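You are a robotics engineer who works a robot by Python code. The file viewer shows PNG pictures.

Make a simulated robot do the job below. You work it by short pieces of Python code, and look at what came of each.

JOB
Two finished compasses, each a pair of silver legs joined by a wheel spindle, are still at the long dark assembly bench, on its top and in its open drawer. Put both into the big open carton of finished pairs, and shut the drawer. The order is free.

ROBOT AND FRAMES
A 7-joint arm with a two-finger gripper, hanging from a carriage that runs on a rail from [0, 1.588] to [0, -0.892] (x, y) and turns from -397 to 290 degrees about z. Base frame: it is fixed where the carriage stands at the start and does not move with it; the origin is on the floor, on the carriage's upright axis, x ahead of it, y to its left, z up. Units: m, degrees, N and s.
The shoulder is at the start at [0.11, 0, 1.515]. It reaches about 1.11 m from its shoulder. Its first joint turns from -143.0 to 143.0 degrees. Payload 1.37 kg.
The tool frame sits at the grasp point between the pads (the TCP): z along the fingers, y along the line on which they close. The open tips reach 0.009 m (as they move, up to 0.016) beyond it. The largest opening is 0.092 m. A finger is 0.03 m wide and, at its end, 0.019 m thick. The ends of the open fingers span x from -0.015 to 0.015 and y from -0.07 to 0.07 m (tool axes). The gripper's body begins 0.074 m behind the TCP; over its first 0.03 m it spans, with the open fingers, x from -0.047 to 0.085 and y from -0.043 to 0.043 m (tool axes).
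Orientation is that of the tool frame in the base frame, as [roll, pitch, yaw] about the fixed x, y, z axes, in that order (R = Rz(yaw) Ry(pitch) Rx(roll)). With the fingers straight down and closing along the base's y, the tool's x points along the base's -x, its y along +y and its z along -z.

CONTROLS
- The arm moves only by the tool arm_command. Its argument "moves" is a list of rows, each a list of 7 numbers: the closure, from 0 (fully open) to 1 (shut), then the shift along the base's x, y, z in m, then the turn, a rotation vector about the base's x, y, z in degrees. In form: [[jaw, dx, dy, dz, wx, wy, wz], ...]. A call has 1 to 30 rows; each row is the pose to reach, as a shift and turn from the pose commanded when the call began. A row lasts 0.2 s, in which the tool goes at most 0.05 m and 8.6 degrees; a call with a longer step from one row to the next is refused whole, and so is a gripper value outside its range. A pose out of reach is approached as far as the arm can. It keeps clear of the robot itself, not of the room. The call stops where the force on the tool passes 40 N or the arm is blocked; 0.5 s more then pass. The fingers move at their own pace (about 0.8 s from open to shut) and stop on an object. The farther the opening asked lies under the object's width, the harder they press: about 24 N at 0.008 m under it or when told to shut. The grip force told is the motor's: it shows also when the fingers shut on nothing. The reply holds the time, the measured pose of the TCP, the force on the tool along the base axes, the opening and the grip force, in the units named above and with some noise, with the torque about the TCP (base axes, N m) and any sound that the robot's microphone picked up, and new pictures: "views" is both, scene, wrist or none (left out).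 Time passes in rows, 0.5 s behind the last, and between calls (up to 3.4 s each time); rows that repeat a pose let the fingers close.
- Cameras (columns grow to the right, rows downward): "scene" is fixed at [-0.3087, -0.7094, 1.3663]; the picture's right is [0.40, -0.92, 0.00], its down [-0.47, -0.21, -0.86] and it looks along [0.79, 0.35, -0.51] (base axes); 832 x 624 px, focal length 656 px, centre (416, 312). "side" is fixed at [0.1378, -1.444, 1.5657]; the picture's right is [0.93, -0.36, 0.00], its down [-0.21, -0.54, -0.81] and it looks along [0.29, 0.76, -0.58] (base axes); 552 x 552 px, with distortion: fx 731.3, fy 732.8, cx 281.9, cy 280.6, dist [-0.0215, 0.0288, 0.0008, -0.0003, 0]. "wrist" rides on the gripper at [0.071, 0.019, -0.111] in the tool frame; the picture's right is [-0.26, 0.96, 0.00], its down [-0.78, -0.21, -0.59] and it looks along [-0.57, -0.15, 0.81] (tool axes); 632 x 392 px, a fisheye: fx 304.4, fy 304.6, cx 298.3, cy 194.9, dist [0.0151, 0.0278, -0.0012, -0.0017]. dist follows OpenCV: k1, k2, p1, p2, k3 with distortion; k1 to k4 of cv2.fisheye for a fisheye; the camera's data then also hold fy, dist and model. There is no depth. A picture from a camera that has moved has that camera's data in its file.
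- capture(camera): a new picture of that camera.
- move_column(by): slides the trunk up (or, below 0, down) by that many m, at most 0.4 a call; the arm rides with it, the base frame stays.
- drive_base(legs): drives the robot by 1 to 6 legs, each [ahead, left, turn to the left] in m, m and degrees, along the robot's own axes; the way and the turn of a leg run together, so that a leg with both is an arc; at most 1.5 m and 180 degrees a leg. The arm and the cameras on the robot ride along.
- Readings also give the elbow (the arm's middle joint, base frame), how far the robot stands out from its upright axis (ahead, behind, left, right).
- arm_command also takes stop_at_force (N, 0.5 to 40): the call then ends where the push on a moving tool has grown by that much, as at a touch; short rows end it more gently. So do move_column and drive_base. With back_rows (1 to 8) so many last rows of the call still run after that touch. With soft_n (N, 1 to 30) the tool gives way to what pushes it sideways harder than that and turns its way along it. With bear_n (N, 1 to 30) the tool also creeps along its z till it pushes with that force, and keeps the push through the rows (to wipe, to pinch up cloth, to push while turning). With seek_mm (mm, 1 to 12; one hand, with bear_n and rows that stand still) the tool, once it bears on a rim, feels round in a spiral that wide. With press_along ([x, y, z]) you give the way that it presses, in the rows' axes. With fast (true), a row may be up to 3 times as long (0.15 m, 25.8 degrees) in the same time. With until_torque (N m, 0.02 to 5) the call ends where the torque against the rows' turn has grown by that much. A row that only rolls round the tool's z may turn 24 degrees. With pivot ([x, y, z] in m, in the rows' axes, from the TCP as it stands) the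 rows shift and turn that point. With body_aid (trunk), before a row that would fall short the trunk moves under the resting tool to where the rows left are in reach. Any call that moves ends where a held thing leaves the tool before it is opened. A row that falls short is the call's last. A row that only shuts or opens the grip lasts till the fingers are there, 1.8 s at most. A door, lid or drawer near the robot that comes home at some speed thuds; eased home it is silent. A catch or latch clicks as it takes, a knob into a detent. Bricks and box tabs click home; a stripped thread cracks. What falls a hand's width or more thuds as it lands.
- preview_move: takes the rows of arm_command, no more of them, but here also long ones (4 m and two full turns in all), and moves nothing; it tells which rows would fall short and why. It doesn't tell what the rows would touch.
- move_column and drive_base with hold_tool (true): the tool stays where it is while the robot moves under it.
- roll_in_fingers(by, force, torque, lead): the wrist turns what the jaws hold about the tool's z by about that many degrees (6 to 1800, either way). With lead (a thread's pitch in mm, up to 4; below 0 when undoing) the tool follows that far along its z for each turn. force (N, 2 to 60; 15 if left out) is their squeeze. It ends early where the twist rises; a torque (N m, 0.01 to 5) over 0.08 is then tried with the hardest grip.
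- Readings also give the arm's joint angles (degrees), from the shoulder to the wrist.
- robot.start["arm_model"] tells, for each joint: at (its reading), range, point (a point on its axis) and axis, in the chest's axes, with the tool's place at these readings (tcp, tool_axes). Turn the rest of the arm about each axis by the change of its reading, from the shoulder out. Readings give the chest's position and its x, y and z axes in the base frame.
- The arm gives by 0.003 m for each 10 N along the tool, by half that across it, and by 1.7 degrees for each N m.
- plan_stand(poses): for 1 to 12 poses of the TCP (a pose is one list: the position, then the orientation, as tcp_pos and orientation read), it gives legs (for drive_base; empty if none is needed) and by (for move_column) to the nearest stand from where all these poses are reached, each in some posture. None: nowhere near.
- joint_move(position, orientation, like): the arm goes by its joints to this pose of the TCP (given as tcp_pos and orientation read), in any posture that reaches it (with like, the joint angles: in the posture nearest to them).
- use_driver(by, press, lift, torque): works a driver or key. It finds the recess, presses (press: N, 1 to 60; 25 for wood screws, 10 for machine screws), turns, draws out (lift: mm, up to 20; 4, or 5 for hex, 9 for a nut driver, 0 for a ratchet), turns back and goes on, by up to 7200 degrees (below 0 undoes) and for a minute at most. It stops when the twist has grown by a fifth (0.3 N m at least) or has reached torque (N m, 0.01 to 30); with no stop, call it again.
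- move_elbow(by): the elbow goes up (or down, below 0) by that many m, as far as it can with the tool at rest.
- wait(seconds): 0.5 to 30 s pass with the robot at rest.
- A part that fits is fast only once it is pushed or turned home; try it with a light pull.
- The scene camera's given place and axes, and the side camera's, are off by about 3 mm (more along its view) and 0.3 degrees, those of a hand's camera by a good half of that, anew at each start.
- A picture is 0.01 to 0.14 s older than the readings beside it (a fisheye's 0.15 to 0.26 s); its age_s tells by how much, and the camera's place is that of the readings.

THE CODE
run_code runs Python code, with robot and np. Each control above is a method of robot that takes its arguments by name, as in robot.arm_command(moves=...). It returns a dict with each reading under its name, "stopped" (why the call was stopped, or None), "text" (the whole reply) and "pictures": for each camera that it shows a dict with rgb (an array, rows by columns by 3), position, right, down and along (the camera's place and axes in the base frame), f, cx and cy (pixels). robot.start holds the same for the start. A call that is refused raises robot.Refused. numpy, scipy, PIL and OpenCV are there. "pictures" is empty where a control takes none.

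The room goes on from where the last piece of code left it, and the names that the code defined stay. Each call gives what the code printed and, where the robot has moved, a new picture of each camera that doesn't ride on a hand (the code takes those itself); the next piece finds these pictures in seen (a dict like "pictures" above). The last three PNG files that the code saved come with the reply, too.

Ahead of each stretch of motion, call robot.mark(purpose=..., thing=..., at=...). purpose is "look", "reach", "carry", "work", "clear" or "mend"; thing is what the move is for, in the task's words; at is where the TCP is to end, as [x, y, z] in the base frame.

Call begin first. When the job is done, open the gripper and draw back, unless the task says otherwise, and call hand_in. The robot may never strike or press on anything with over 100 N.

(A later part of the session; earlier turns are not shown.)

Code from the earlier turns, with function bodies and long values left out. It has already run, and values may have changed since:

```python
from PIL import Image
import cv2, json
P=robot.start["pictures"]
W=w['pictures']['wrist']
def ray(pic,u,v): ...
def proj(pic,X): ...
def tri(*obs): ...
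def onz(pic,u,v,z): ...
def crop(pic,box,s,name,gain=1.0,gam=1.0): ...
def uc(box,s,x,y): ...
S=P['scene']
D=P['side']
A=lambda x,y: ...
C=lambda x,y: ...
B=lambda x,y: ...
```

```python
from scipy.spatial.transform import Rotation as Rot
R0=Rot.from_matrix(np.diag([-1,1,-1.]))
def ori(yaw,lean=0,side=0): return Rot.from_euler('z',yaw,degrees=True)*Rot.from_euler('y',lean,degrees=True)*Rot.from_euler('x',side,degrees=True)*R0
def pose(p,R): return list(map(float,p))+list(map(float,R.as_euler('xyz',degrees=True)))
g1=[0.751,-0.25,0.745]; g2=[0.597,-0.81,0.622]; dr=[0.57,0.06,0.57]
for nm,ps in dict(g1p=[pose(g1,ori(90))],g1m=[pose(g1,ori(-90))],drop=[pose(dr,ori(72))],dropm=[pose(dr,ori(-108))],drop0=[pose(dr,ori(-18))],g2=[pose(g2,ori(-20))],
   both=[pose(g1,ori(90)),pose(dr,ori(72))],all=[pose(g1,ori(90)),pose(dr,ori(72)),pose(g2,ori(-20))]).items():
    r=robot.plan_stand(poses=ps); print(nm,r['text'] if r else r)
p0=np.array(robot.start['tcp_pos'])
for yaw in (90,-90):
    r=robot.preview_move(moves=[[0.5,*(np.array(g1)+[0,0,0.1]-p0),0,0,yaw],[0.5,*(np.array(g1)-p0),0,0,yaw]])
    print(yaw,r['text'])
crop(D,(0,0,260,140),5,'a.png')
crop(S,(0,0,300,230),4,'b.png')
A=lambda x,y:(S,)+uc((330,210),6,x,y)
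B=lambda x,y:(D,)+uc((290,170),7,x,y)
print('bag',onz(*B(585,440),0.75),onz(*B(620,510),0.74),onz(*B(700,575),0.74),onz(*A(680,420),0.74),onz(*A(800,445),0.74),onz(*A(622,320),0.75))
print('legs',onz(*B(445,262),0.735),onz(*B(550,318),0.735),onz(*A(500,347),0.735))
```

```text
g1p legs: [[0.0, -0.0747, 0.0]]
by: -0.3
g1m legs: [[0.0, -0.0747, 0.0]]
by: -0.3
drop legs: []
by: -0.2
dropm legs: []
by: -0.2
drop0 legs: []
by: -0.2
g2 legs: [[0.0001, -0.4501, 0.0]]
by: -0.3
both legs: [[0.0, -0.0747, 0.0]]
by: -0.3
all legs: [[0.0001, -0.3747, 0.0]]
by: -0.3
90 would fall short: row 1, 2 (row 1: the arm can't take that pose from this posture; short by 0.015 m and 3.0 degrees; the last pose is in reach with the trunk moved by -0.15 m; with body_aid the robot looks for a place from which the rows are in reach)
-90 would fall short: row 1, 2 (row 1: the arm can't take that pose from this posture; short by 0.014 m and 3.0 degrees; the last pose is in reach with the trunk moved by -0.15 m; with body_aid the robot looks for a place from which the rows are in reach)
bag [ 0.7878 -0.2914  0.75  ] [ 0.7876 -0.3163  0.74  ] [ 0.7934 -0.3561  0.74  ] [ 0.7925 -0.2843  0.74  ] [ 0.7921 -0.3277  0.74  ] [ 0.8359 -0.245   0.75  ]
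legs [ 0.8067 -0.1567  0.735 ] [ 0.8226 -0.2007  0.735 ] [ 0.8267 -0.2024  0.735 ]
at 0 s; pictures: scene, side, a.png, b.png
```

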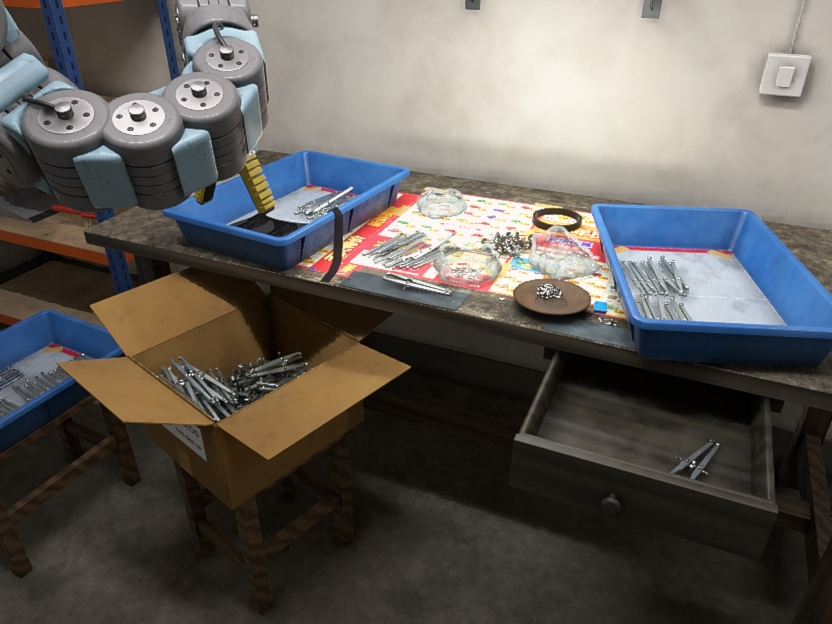

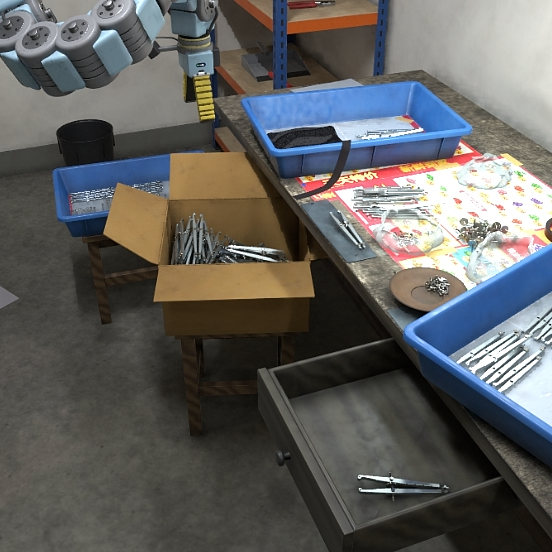

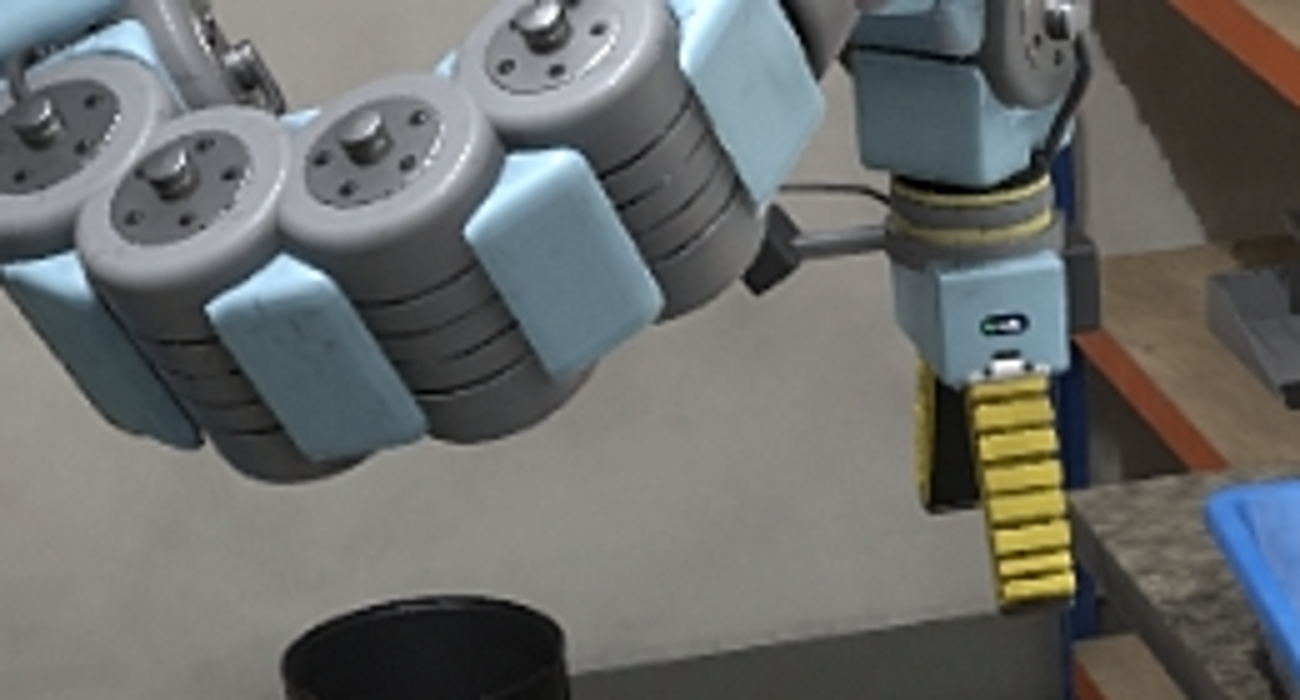

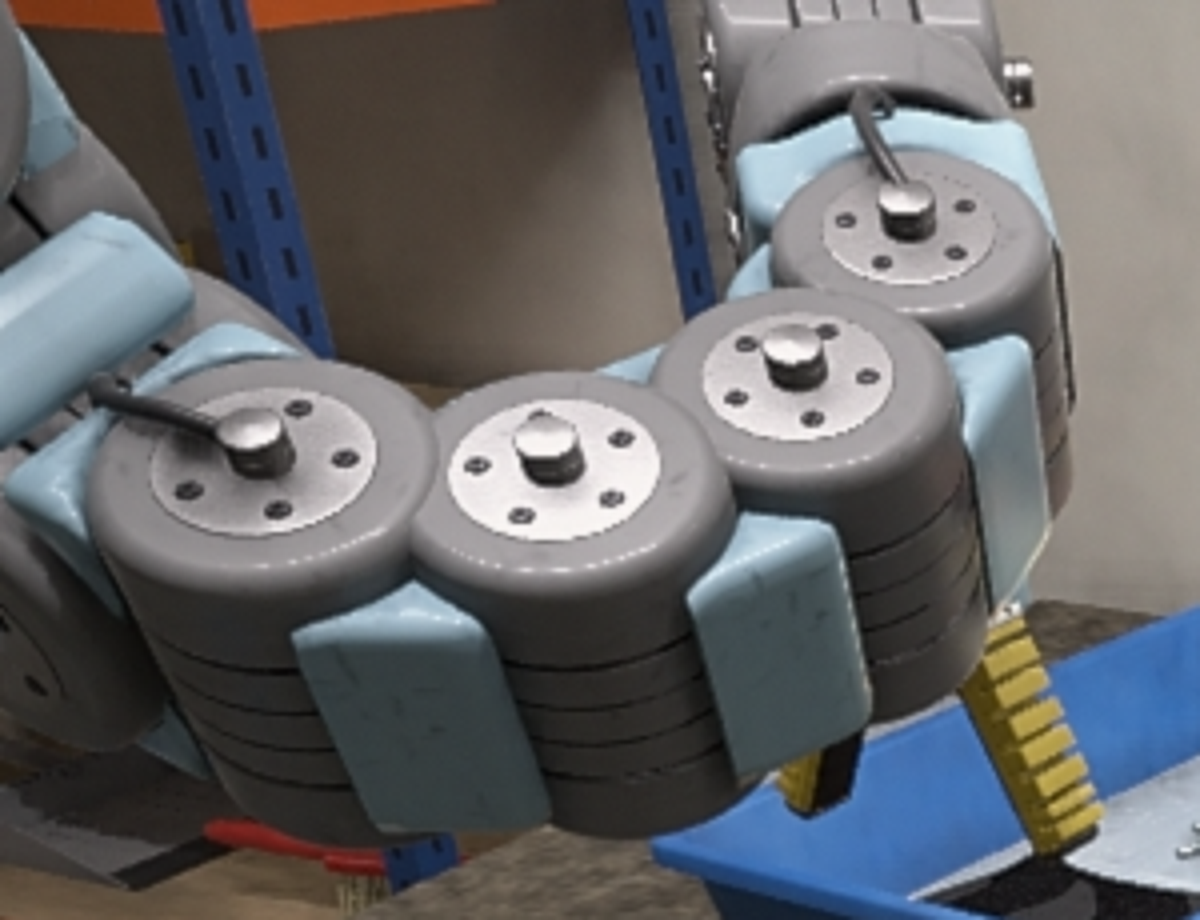

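```python
from scipy.optimize import least_squares
AM=robot.start['arm_model']; q0=np.array(AM['at']); RNG=np.array(AM['range'])
def fk(q,L,full=False):
    p=np.array([0.11,0,0.085]);R=np.eye(3);pts=[];last=[];axs=[]
    def rot(ax,a):
        nonlocal R
        R=R@Rot.from_rotvec(np.radians(a)*np.array(ax,float)).as_matrix()
    def adv(l):
        nonlocal p
        p=p+R@np.array([0,0,-l]);pts.append(p.copy())
    rot([0,0,-1],q[0]);last.append(p.copy());axs.append(R@[0,0,-1])
    for j,n,ax,a,b in ((1,3,[0,-1,0],0,1),(2,2,[-1,0,0],2,3),(3,4,[0,-1,0],4,5)):
        for i in range(n):
            adv(L[a] if i==0 else L[b]);rot(ax,q[j])
        last.append(p.copy());axs.append(R@ax*n)
    adv(L[6]);rot([0,0,-1],q[4]);last.append(p.copy());axs.append(R@[0,0,-1])
    for i in range(3):
        adv(L[7] if i==0 else L[8]);rot([0,-1,0],q[5])
    last.append(p.copy());axs.append(R@[0,-1,0]*3)
    adv(L[9]);rot([0,0,-1],q[6]);last.append(p.copy());axs.append(R@[0,0,-1])
    adv(L[10])
    if full: return p,R,np.array(pts),np.array(last),np.array(axs)
    return p,R
def res(L):
    p,R,pts,last,axs=fk(q0,L,True)
    return np.r_[(last-np.array(AM['point'])).ravel(),p-AM['tcp']]
s=least_squares(res,np.full(11,0.07));LL=s.x;print(LL.round(4),np.abs(s.fun).max())
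p,R,pts,last,axs=fk(q0,LL,True);print(np.abs(axs-AM['axis']).max())
RT=R.T@np.array(AM['tool_axes']).T;print(RT.round(3))
RT=np.round(RT)
def ik(pos,Rd,chest,qi,head=0,w=0.0005):
    H=Rot.from_euler('z',head,degrees=True).as_matrix()
    def f(q):
        p,R=fk(q,LL)
        return np.r_[H@p+chest-pos,0.2*Rot.from_matrix(H@R@RT@Rd.as_matrix().T).as_rotvec(),w*np.radians(q-qi)*[1,3,2,4,1,3,1]]
    s=least_squares(f,np.clip(qi,RNG[:,0]+.01,RNG[:,1]-.01),bounds=(RNG[:,0],RNG[:,1]))
    return s.x,np.linalg.norm(s.fun[:6])
def sim(wps,chest,q,n=6):
    for (pa,Ra),(pb,Rb) in zip(wps[:-1],wps[1:]):
        em=0
        for t in np.linspace(0,1,n+1)[1:]:
            pp=np.array(pa)*(1-t)+np.array(pb)*t;RR=Rot.from_rotvec((Rb*Ra.inv()).as_rotvec()*t)*Ra
            q,e=ik(pp,RR,chest,q);em=max(e,em)
        pts=fk(q,LL,True)[2]+chest
        print(np.round(pb,3),q.round(0),round(em,4),'elbow',pts[8].round(2),'minz',pts[:10,2].min().round(2))
    return q
ch0=np.array([0,0,1.43])
for dz in (0.2,0.27):
    print(dz)
    q=sim([(p0,ori(0)),([0.751,-0.25,0.82+dz],ori(90))],ch0,q0)
    q=sim([([0.751,-0.25,0.82],ori(90)),(g1,ori(90)),([0.72,-0.24,0.82],ori(90)),([0.55,0.04,0.75],ori(72)),([0.55,0.04,0.55],ori(72))],ch0-[0,0,dz],q)
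```

```text
[0.0851 0.0681 0.0682 0.0682 0.0681 0.0682 0.0682 0.0609 0.0682 0.06
 0.153 ] 3.3296737036891955e-05
0.0005837361266942676
[[-1.  0.  0.]
 [ 0.  1. -0.]
 [-0. -0. -1.]]
0.2
[ 0.751 -0.25   1.02 ] [  -1.   24.   16.    9.   10.  -36. -116.] 0.0119 elbow [ 0.55 -0.15  1.27] minz 1.25
[ 0.751 -0.25   0.745] [   5.   23.   11.    7.    8.  -32. -115.] 0.0 elbow [ 0.55 -0.15  1.03] minz 1.03
[ 0.72 -0.24  0.82] [  -9.   21.   23.   12.   22.  -39. -114.] 0.0 elbow [ 0.51 -0.15  1.04] minz 1.02
[0.55 0.04 0.75] [-18.   6.  36.  29.  81. -38. -27.] 0.005 elbow [ 0.39 -0.12  0.98] minz 0.95
[0.55 0.04 0.55] [-35.   2.  27.  21.  53. -31. -42.] 0.0 elbow [ 0.36 -0.07  0.85] minz 0.85
0.27
[ 0.751 -0.25   1.09 ] [  -7.   27.   20.    8.    7.  -38. -120.] 0.0303 elbow [ 0.55 -0.14  1.32] minz 1.3
[ 0.751 -0.25   0.745] [  -5.   25.   18.    7.   10.  -35. -118.] 0.0 elbow [ 0.55 -0.14  1.  ] minz 0.99
[ 0.72 -0.24  0.82] [ -19.   25.   29.    9.   15.  -39. -121.] 0.0 elbow [ 0.53 -0.12  1.04] minz 1.01
[0.55 0.04 0.75] [-53.  37.  36.  -9. -28. -29. -78.] 0.1029 elbow [0.53 0.08 1.1 ] minz 1.07
[0.55 0.04 0.55] [-48.  33.  36. -17. -23. -11. -75.] 0.0939 elbow [0.51 0.05 1.  ] minz 0.94
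at 0 s; pictures: none, as the robot has not moved
```

```python
import math,time
def rx(a): c,s=math.cos(a),math.sin(a);return np.array([[1,0,0],[0,c,-s],[0,s,c]])
def ry(a): c,s=math.cos(a),math.sin(a);return np.array([[c,0,s],[0,1,0],[-s,0,c]])
def rz(a): c,s=math.cos(a),math.sin(a);return np.array([[c,-s,0],[s,c,0],[0,0,1]])
def fk(q,L,full=False):
    a=np.radians(q);p=np.array([0.11,0,0.085]);R=rz(-a[0]);pts=[]
    for M,n,i0,i1 in ((ry(-a[1]),3,0,1),(rx(-a[2]),2,2,3),(ry(-a[3]),4,4,5),(rz(-a[4]),1,6,6),(ry(-a[5]),3,7,8),(rz(-a[6]),1,9,9)):
        for i in range(n):
            p=p-R[:,2]*(L[i0] if i==0 else L[i1]);pts.append(p);R=R@M
    p=p-R[:,2]*L[10];pts.append(p)
    return (p,R,np.array(pts)) if full else (p,R)
seeds=[np.array([0,20,15,10,20,-30,0.]),np.array([0,5,30,30,80,-35,40.])]
rs=np.arange(0.3,0.85,0.05)
print('     ',rs.round(2))
for z in np.arange(-0.36,-0.86,-0.04):
    print(round(z,2),[int(round(1000*min(ik(np.array([0.11+r,0,z]),ori(0),np.zeros(3),s)[1] for s in seeds))) for r in rs])
```

```text
[0.3  0.35 0.4  0.45 0.5  0.55 0.6  0.65 0.7  0.75 0.8 ]
-0.36 [37, 17, 24, 32, 37, 38, 18, 0, 0, 13, 44]
-0.4 [32, 8, 15, 20, 23, 23, 12, 0, 0, 16, 47]
-0.44 [26, 0, 4, 7, 8, 6, 0, 0, 0, 20, 51]
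-0.48 [19, 0, 0, 0, 0, 0, 0, 0, 0, 25, 57]
-0.52 [10, 0, 0, 0, 0, 0, 0, 0, 2, 32, 64]
-0.56 [0, 0, 0, 0, 0, 0, 0, 0, 10, 41, 73]
-0.6 [0, 0, 0, 0, 0, 0, 0, 0, 20, 51, 84]
-0.64 [0, 0, 0, 0, 0, 0, 0, 2, 32, 64, 96]
-0.68 [0, 0, 0, 0, 0, 0, 0, 16, 46, 78, 111]
-0.72 [0, 0, 0, 0, 0, 0, 2, 31, 62, 94, 127]
-0.76 [0, 0, 0, 0, 0, 0, 19, 49, 79, 112, 145]
-0.8 [0, 0, 0, 0, 0, 11, 39, 68, 99, 132, 165]
-0.84 [0, 0, 0, 0, 6, 33, 61, 90, 121, 153, 187]
at 0 s; pictures: none, as the robot has not moved
```

```python
from scipy.ndimage import gaussian_filter1d
cur=dict(p=np.array([0.4944,-0.0382,0.9826]),R=ori(0),jaw=0.0)
def upd(r):
    cur['p']=np.array(r['tcp_pos'],float);cur['R']=Rot.from_euler('xyz',r['orientation'],degrees=True)
def rows_for(wps,v=0.04,wv=7.5,sm=0.6):
    # wps: (pos,R,jaw); rounded corners, eased ends
    K=[np.r_[cur['jaw'],0,0,0,0,0,0]]+[np.r_[j,np.array(p)-cur['p'],(R*cur['R'].inv()).as_rotvec(degrees=True)] for p,R,j in wps]
    K=np.array(K);d=np.diff(K,axis=0)
    c=np.maximum(np.maximum(np.linalg.norm(d[:,1:4],axis=1)/v,np.linalg.norm(d[:,4:],axis=1)/wv),1e-3);s=np.r_[0,np.cumsum(c)]
    N=600;ss=np.linspace(0,s[-1],N);Y=np.array([np.interp(ss,s,K[:,i]) for i in range(7)]).T
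    if len(wps)>1 and sm>0:
        Yp=np.r_[2*Y[0]-Y[:0:-1],Y,2*Y[-1]-Y[-2::-1]]
        Y=gaussian_filter1d(Yp,sm/s[-1]*N,axis=0)[N-1:2*N-1]
    n=max(2,int(np.ceil(s[-1])))
    while True:
        w=np.minimum(1,np.minimum(np.arange(1,n+1),np.arange(n,0,-1))*0.38)
        if w.sum()>=s[-1]:break
        n+=1
    t=np.cumsum(w)/w.sum()*s[-1]
    out=np.array([np.interp(t,ss,Y[:,i]) for i in range(7)]).T;out[-1]=K[-1];out[:,0]=out[:,0].clip(0,1)
    return out.round(5).tolist()
def go(wps,v=0.04,wv=7.5,sm=0.6,extra=0,**kw):
    rows=rows_for(wps,v,wv,sm);rows+= [rows[-1]]*extra
    r=robot.arm_command(moves=rows,**kw)
    cur['jaw']=wps[-1][2]
    if r['stopped'] or np.linalg.norm(np.array(r['tcp_pos'])-wps[-1][0])>0.004: upd(r)
    else: cur['p']=np.array(wps[-1][0],float);cur['R']=wps[-1][1]
    print(r['text']);return r
def wcap(name=None,s=2):
    w=robot.capture(camera='wrist')['pictures']['wrist']
    if name: crop(w,(0,0,632,392),s,name,gam=0.85)
    return w
J=lambda w:1-w/0.092
wp=[([0.62,-0.142,0.958],ori(-45),J(0.07)),([0.751,-0.252,0.975],ori(-90),J(0.048))]
rows=rows_for(wp);print(len(rows))
print(robot.preview_move(moves=rows+[[0.5,*(np.array([0.751,-0.252,0.925])-cur['p']),0,0,-90]])['text'])
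wp2=[([0.751,-0.252,0.96],ori(-90),J(0.048))]
print(robot.preview_move(moves=rows_for(wp2))['text'])
```

```text
14
every row is in reach
every row is in reach
at 0 s; pictures: scene, side
```

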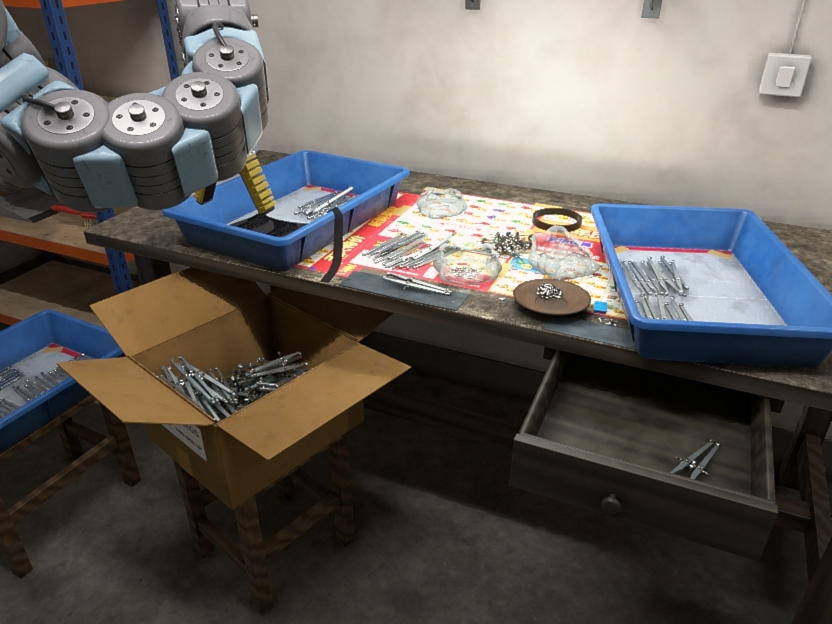

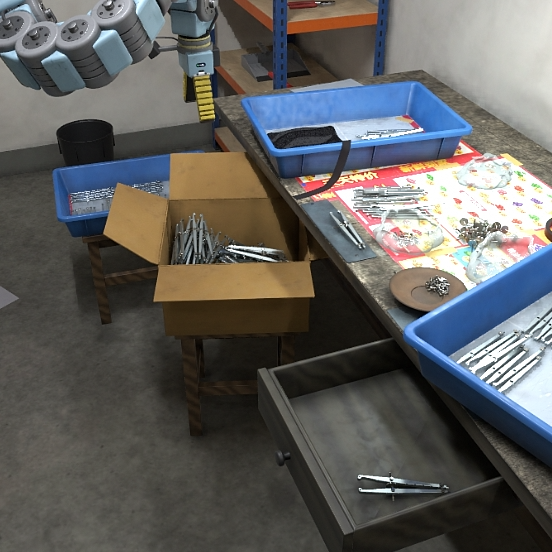

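```python
robot.mark(purpose='reach',thing='finished compass on the bench top',at=[0.751,-0.252,0.75])
r=go([([0.751,-0.252,0.962],ori(-90),J(0.048))])
W1=wcap('a.png')
```

```text
time: 3.7
tcp_pos: [0.7507, -0.2539, 0.9616]
orientation: [-179.8, 0.1, 90.0]
ft_force: [-0.4, 0.6, 0.1]
torque: [-0.03, -0.03, 0.01]
grip_width: 0.0474
grip_force: 1.9
joint angles: [-3.7, 25.9, 17.0, 2.6, 6.7, -30.1, 60.4]
elbow: [0.5588, -0.1453, 1.2662]
joints allow a turn about the tool's z of: [110.0, -250.0]
trunk travel left (down, up): [-0.347, 0.234]
robot x, y, heading: [-0.0003, -0.0045, 0.1]
stands out: [0.819, 0.14, 0.1, 0.317]
chest position: [-0.0006, 0.0002, 1.4285]
chest axes: [[1.0, 0.0, 0.0001], [0.0, 1.0, 0.0001], [-0.0001, -0.0001, 1.0]]
at 4 s; pictures: scene, side, a.png
```

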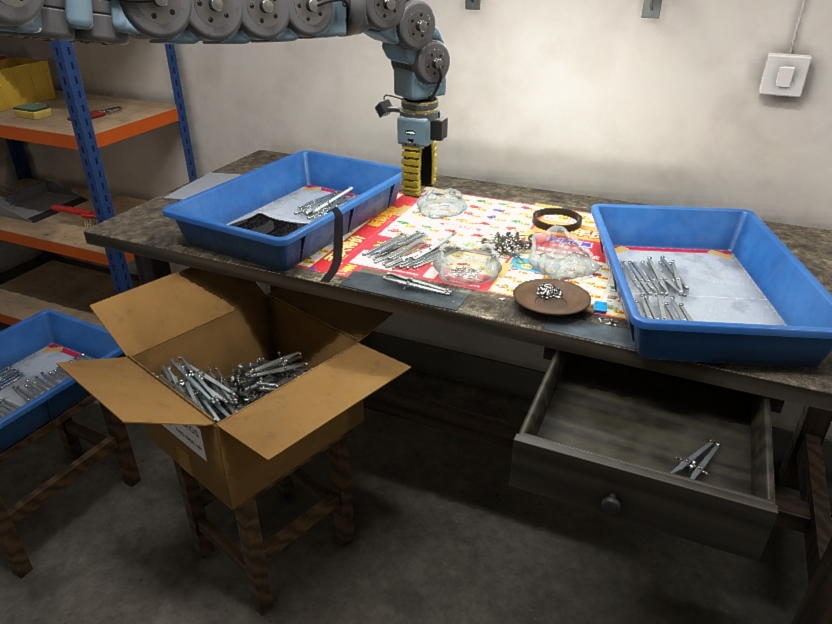

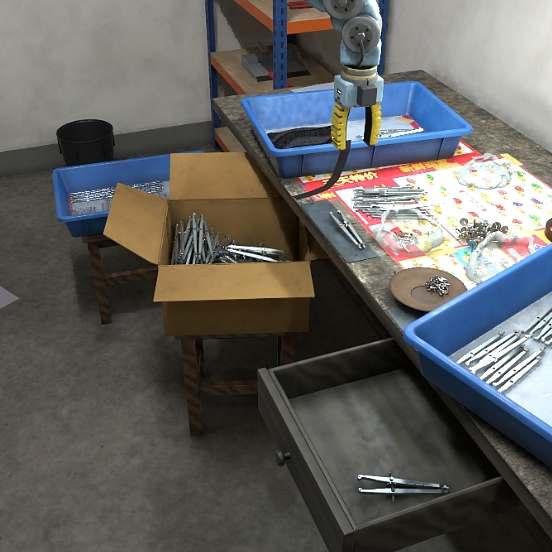

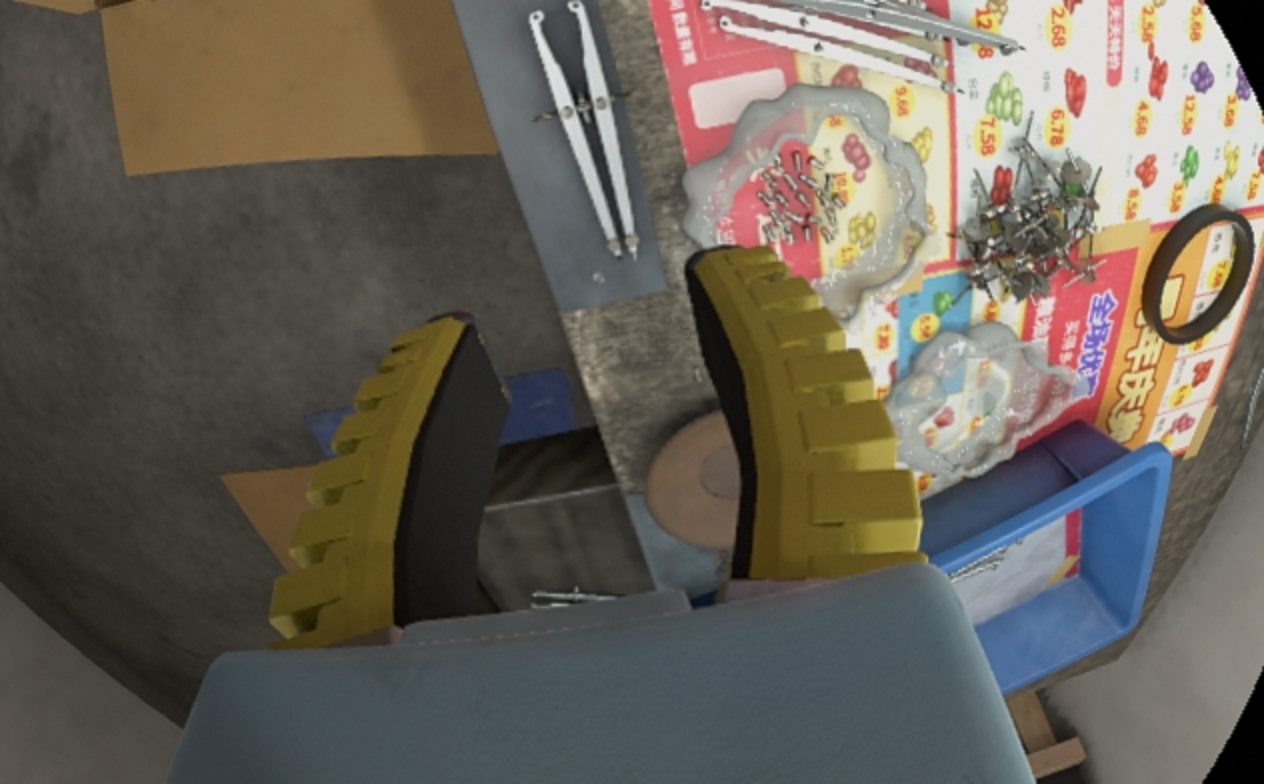

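```python
C=lambda x,y:(W1,)+uc((0,0),2,x,y)
print(onz(*C(568,112),0.747),onz(*C(601,103),0.747),onz(*C(616,245),0.739),onz(*C(631,241),0.739),'bag',onz(*C(684,180),0.75),onz(*C(725,145),0.75))
r=robot.move_column(by=-0.17);print(r['text']);upd(r)
W2=wcap('a.png')
```

```text
[ 0.7385 -0.2341  0.747 ] [ 0.7564 -0.234   0.747 ] [ 0.7428 -0.3183  0.739 ] [ 0.7519 -0.318   0.739 ] bag [ 0.789  -0.2855  0.75  ] [ 0.8147 -0.2711  0.75  ]
time: 6.5
tcp_pos: [0.7513, -0.2532, 0.7923]
orientation: [-179.8, 0.1, 90.0]
ft_force: [-0.5, 0.7, 0.2]
torque: [-0.04, -0.04, 0.02]
grip_width: 0.0474
grip_force: 2.2
joint angles: [-3.9, 25.9, 17.1, 2.5, 6.7, -30.0, 60.3]
elbow: [0.5567, -0.1404, 1.0963]
trunk travel left (down, up): [-0.177, 0.404]
robot x, y, heading: [-0.0003, -0.0045, 0.1]
stands out: [0.819, 0.14, 0.1, 0.317]
chest position: [-0.0004, -0.0001, 1.2607]
chest axes: [[1.0, 0.0, 0.0], [0.0, 1.0, 0.0], [0.0, 0.0, 1.0]]
at 6 s; pictures: scene, side, a.png
```

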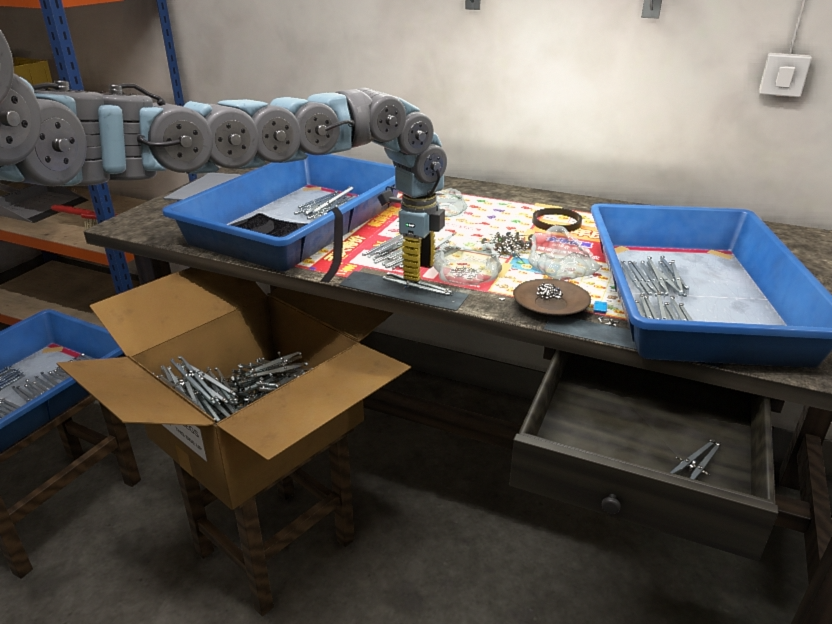

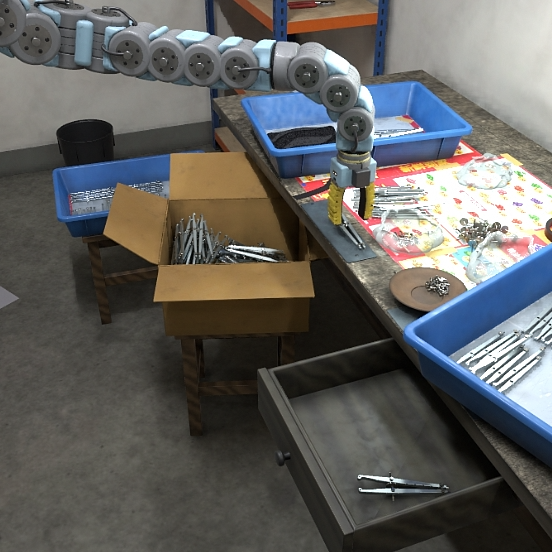

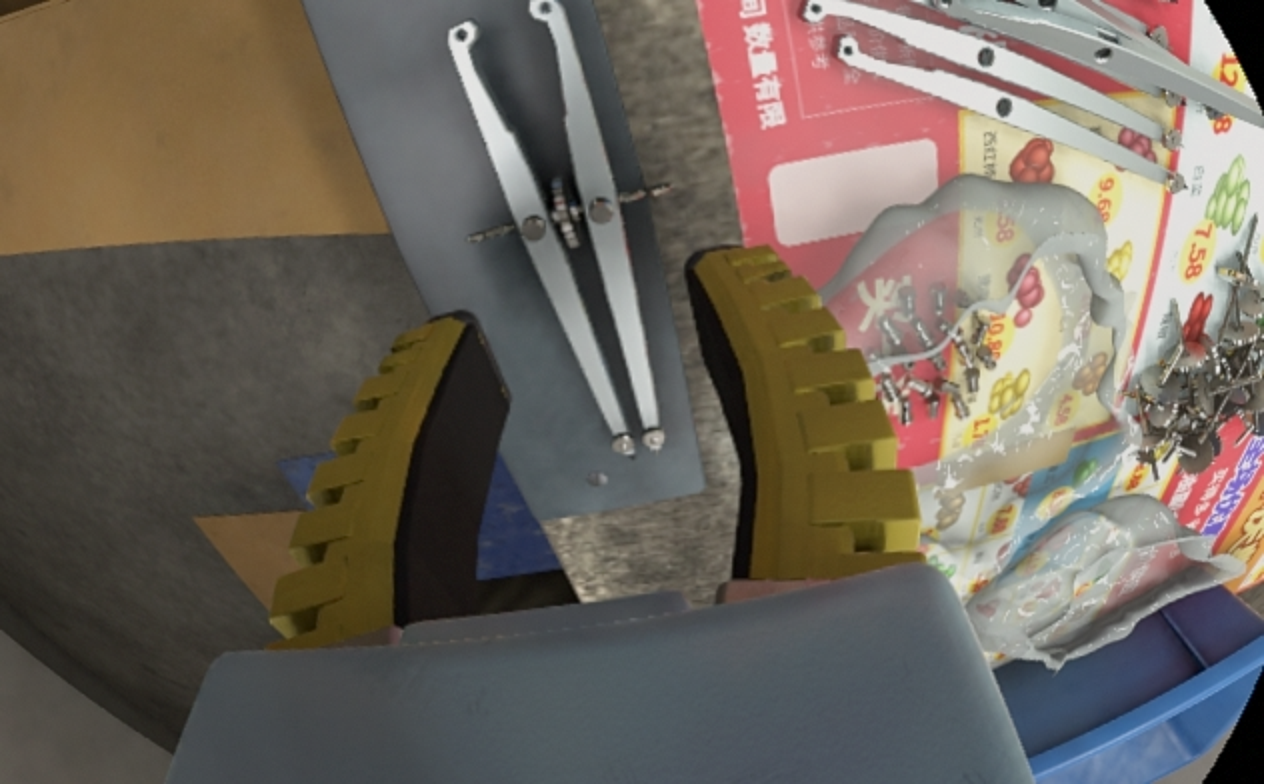

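```python
E=lambda x,y:(W2,)+uc((0,0),2,x,y)
A=lambda x,y:(S,)+uc((330,210),6,x,y)
B=lambda x,y:(D,)+uc((290,170),7,x,y)
C0=lambda x,y:(W,)+uc((0,0),2,x,y)
print('piv',tri(C(568,112),E(533,228)),tri(C(601,103),E(601,210)))
print('eye',tri(C(536,17),E(461,35)),tri(C(575,6),E(544,8)))
print('eye+',tri(C(536,17),E(461,35),A(325,405),B(287,299)),tri(C(575,6),E(544,8),A(347,383),B(342,289)))
print('eye w0',tri(C(536,17),E(461,35),C0(503,495)),tri(C(575,6),E(544,8),C0(511,511)))
print('ends',tri(C(616,245),E(623,444)),tri(C(631,241),E(653,438)))
print('mat',tri(C(666,290),E(704,491)),tri(C(666,290),E(704,491),A(832,507)),tri(C(666,290),E(704,491),B(607,603)))
print('screw',tri(C(598,277),E(597,479)))
print('leg hole',tri(C(818,46),E(1003,106)),tri(C(725,22),E(847,48)))
for z in (0.736,0.74,0.745,0.75): print(z,onz(*E(533,228),z),onz(*E(601,210),z),onz(*E(623,444),z),onz(*E(653,438),z))
# finger tip corners in tool frame
Rt=cur['R'].as_matrix()
for (x,y),yy in (((468,313),-0.0237),((511,400),-0.0237),((686,262),0.0237)):
    o,d=ray(*E(x,y));o=Rt.T@(o-cur['p']);d=Rt.T@d
    print([(o+d*(zz-o[2])/d[2]).round(4) for zz in (0.01,0.015)])
print(proj(seen['scene'],[cur['p']+[dx,dy,-0.015] for dx in(-0.024,0.024) for dy in (-.015,.015)]))
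print(proj(seen['side'],[cur['p']+[dx,dy,-0.015] for dx in(-0.024,0.024) for dy in (-.015,.015)]))
crop(seen['scene'],(370,220,470,310),10,'a.png');crop(seen['side'],(310,170,400,260),10,'b.png')
```

```text
piv (array([ 0.7394, -0.2334,  0.7525]), [0.0004, 0.0004]) (array([ 0.7573, -0.2333,  0.753 ]), [0.0007, 0.0007])
eye (array([ 0.737 , -0.1814,  0.7463]), [0.0001, 0.0001]) (array([ 0.7566, -0.1813,  0.7279]), [0.0003, 0.0003])
eye+ (array([ 0.7377, -0.1806,  0.7496]), [0.0009, 0.0007, 0.0027, 0.0017]) (array([ 0.7576, -0.1801,  0.7485]), [0.0015, 0.0014, 0.0035, 0.0011])
eye w0 (array([ 0.7386, -0.1819,  0.7573]), [0.0006, 0.001, 0.0011]) (array([ 0.758 , -0.1821,  0.7573]), [0.0007, 0.0013, 0.0014])
ends (array([ 0.7438, -0.314 ,  0.7495]), [0.0002, 0.0002]) (array([ 0.7533, -0.3137,  0.7499]), [0.0009, 0.0009])
mat (array([ 0.7658, -0.3546,  0.7393]), [0.0008, 0.0008]) (array([ 0.7646, -0.3529,  0.7386]), [0.0019, 0.0026, 0.0043]) (array([ 0.765 , -0.3558,  0.7373]), [0.0001, 0.0016, 0.0015])
screw (array([ 0.7284, -0.3347,  0.7416]), [0.001, 0.001])
leg hole (array([ 0.8746, -0.2277,  0.7475]), [0.0002, 0.0002]) (array([ 0.8279, -0.2065,  0.7493]), [0.0004, 0.0004])
0.736 [ 0.7363 -0.2393  0.736 ] [ 0.7566 -0.2392  0.736 ] [ 0.7416 -0.3257  0.736 ] [ 0.7527 -0.3258  0.736 ]
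0.74 [ 0.7371 -0.2379  0.74  ] [ 0.7569 -0.2379  0.74  ] [ 0.7423 -0.3222  0.74  ] [ 0.7531 -0.3223  0.74  ]
0.745 [ 0.7381 -0.2362  0.745 ] [ 0.7573 -0.2362  0.745 ] [ 0.7432 -0.3179  0.745 ] [ 0.7537 -0.318   0.745 ]
0.75 [ 0.7392 -0.2345  0.75  ] [ 0.7578 -0.2345  0.75  ] [ 0.7441 -0.3136  0.75  ] [ 0.7542 -0.3137  0.75  ]
[array([ 0.0145, -0.0259,  0.01  ]), array([ 0.0122, -0.0278,  0.015 ])]
[array([-0.0113, -0.0247,  0.01  ]), array([-0.0147, -0.0266,  0.015 ])]
[array([0.0137, 0.0238, 0.01  ]), array([0.0114, 0.024 , 0.015 ])]
[[423.04347342 275.43278243]
 [408.90100227 272.55457198]
 [432.55362007 265.1889512 ]
 [418.74140214 262.47398334]]
[[343.0434403  221.27691866]
 [337.04382905 214.41286986]
 [363.77074549 217.03588785]
 [357.52423438 210.29572039]]
at 6 s; pictures: a.png, b.png
```

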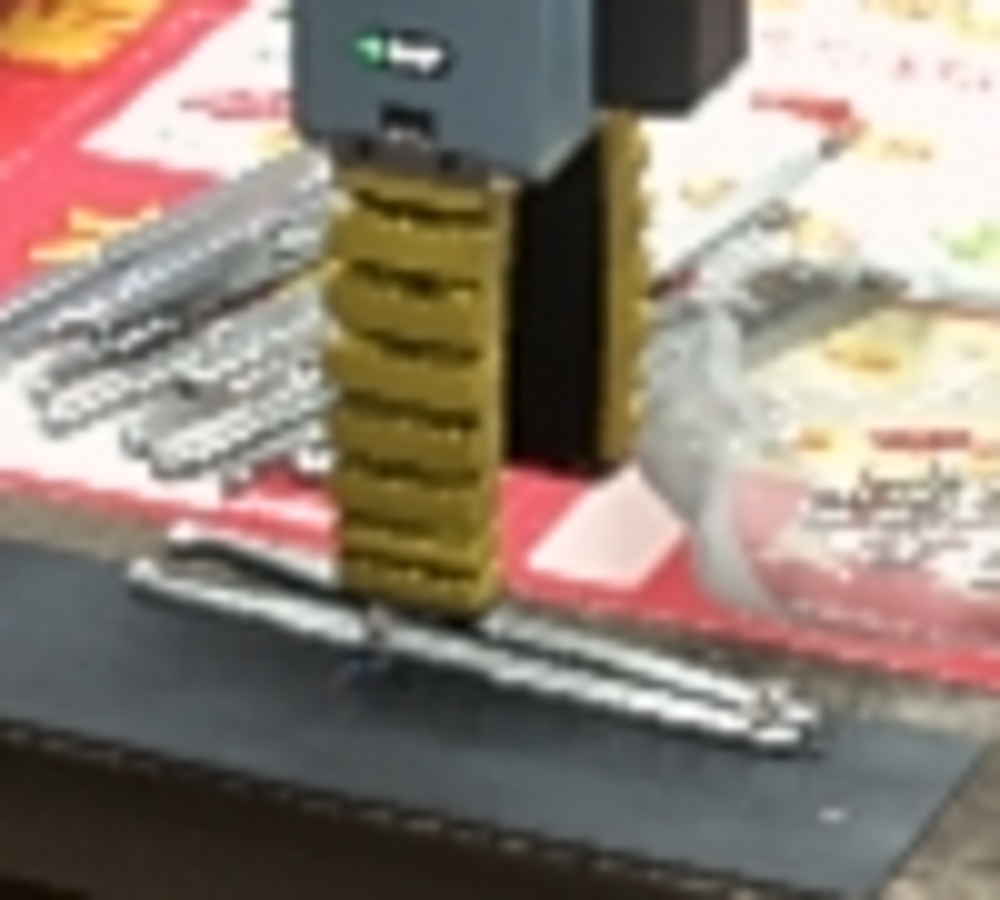

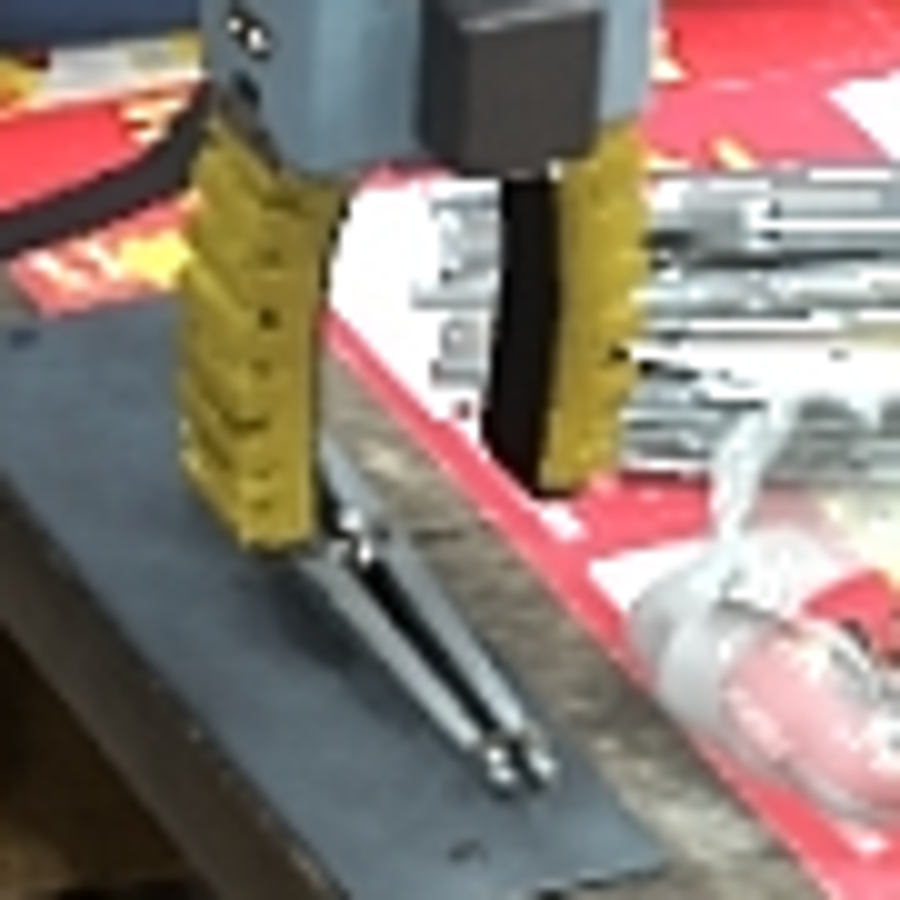

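```python
G1=[0.7495,-0.255,0.7565]
robot.mark(purpose='reach',thing='finished compass on the bench top',at=G1)
r=go([(G1,ori(-90),J(0.048))],v=0.012,stop_at_force=4)
if not r['stopped'] and abs(r['ft_force'][2])<2.5:
    r=robot.arm_command(moves=[[J(0.013),0,0,0,0,0,0]]*2);cur['jaw']=J(0.013);print(r['text'])
W3=wcap('a.png')
```

```text
time: 8.7
tcp_pos: [0.7508, -0.2564, 0.76]
orientation: [179.8, -0.1, 89.8]
ft_force: [-0.6, 0.0, -0.3]
torque: [0.0, -0.03, 0.0]
grip_width: 0.0474
grip_force: 2.0
joint angles: [0.7, 25.8, 14.1, 1.3, 6.1, -28.0, 61.1]
elbow: [0.5621, -0.1523, 1.0832]
joints allow a turn about the tool's z of: [110.0, -240.0]
trunk travel left (down, up): [-0.177, 0.404]
robot x, y, heading: [-0.0003, -0.0045, 0.1]
stands out: [0.816, 0.14, 0.1, 0.319]
chest position: [-0.0004, -0.0003, 1.2606]
chest axes: [[1.0, 0.0, 0.0], [0.0, 1.0, -0.0001], [0.0, 0.0001, 1.0]]
stopped in row 5: the force on the tool changed by as much as was asked; the commanded pose now lies on the row's line, as far along as the tool got
at 9 s; pictures: scene, side, a.png
```

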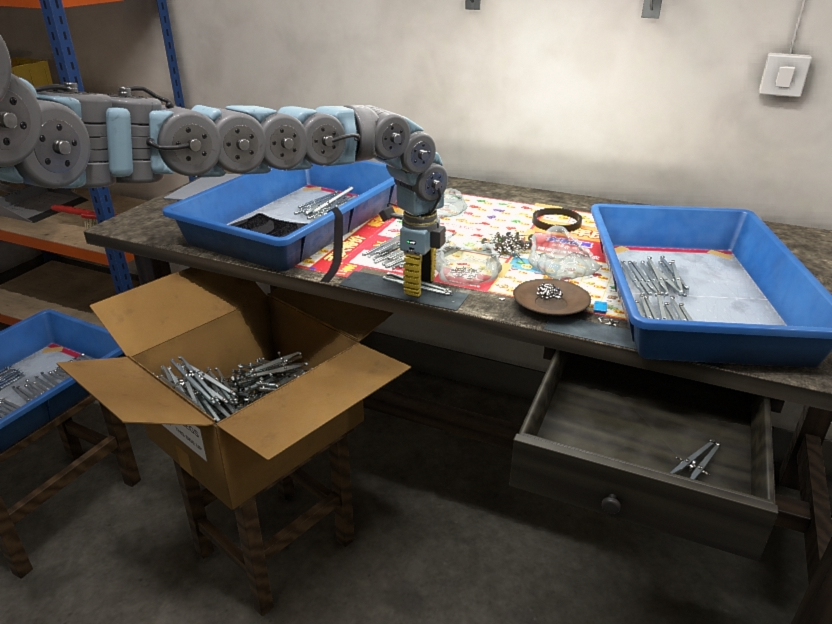

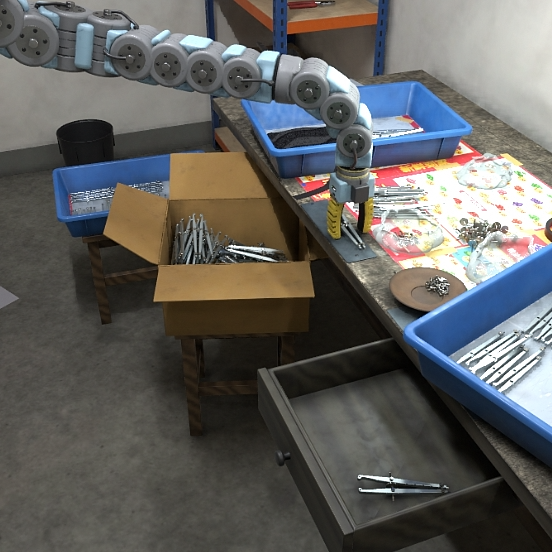

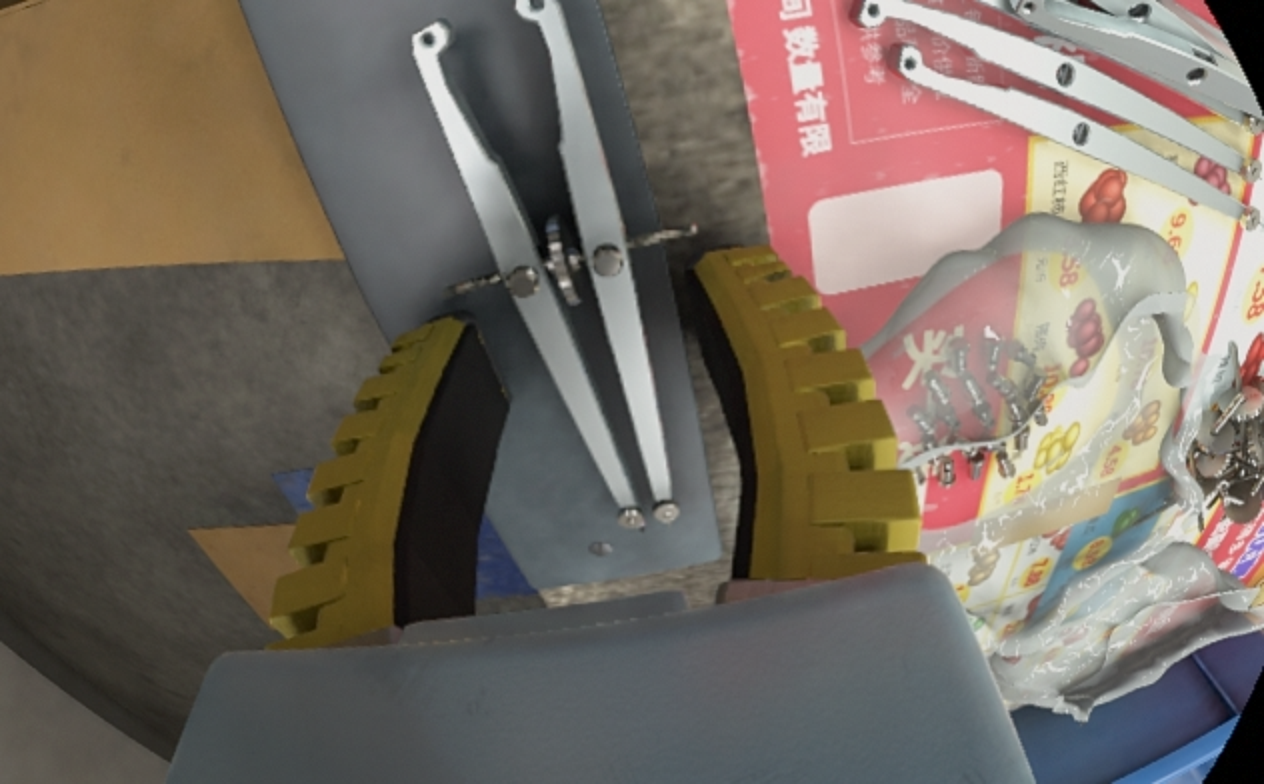

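```python
F=lambda x,y:(W3,)+uc((0,0),2,x,y)
print('piv',tri(C(568,112),E(533,228),F(524,282)),tri(C(601,103),E(601,210),F(608,260)),tri(E(533,228),F(524,282)))
print('ends',tri(C(616,245),E(623,444),F(630,517)),tri(E(653,438),F(666,511)))
print('mat',tri(C(666,290),E(704,491),F(722,558)),tri(E(704,491),F(722,558)))
print('screw',tri(C(598,277),E(597,479),F(600,548)))
print('paper',tri(E(801,117),F(851,144)),tri(E(1032,160),F(1104,195)),tri(C(846,78),F(1104,195)))
crop(seen['scene'],(370,230,470,320),10,'a.png');crop(seen['side'],(310,180,400,270),10,'b.png');crop(W3,(200,90,400,230),6,'c.png',gam=0.6)
```

```text
piv (array([ 0.7396, -0.2327,  0.7556]), [0.0003, 0.0007, 0.0005]) (array([ 0.7573, -0.2328,  0.7553]), [0.0006, 0.0009, 0.0004]) (array([ 0.7417, -0.2295,  0.7641]), [0.0005, 0.0005])
ends (array([ 0.7433, -0.3139,  0.7494]), [0.0003, 0.0007, 0.0009]) (array([ 0.7536, -0.3142,  0.7494]), [0.0006, 0.0006])
mat (array([ 0.7658, -0.3547,  0.7393]), [0.0008, 0.0008, 0.0001]) (array([ 0.7662, -0.3555,  0.7385]), [0.0003, 0.0003])
screw (array([ 0.7282, -0.3349,  0.7413]), [0.0008, 0.0012, 0.0004])
paper (array([ 0.8175, -0.2262,  0.7337]), [0.0005, 0.0005]) (array([ 0.8934, -0.2497,  0.7366]), [0.0005, 0.0005]) (array([ 0.8908, -0.249 ,  0.7391]), [0.0001, 0.0001])
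at 9 s; pictures: a.png, b.png, c.png
```

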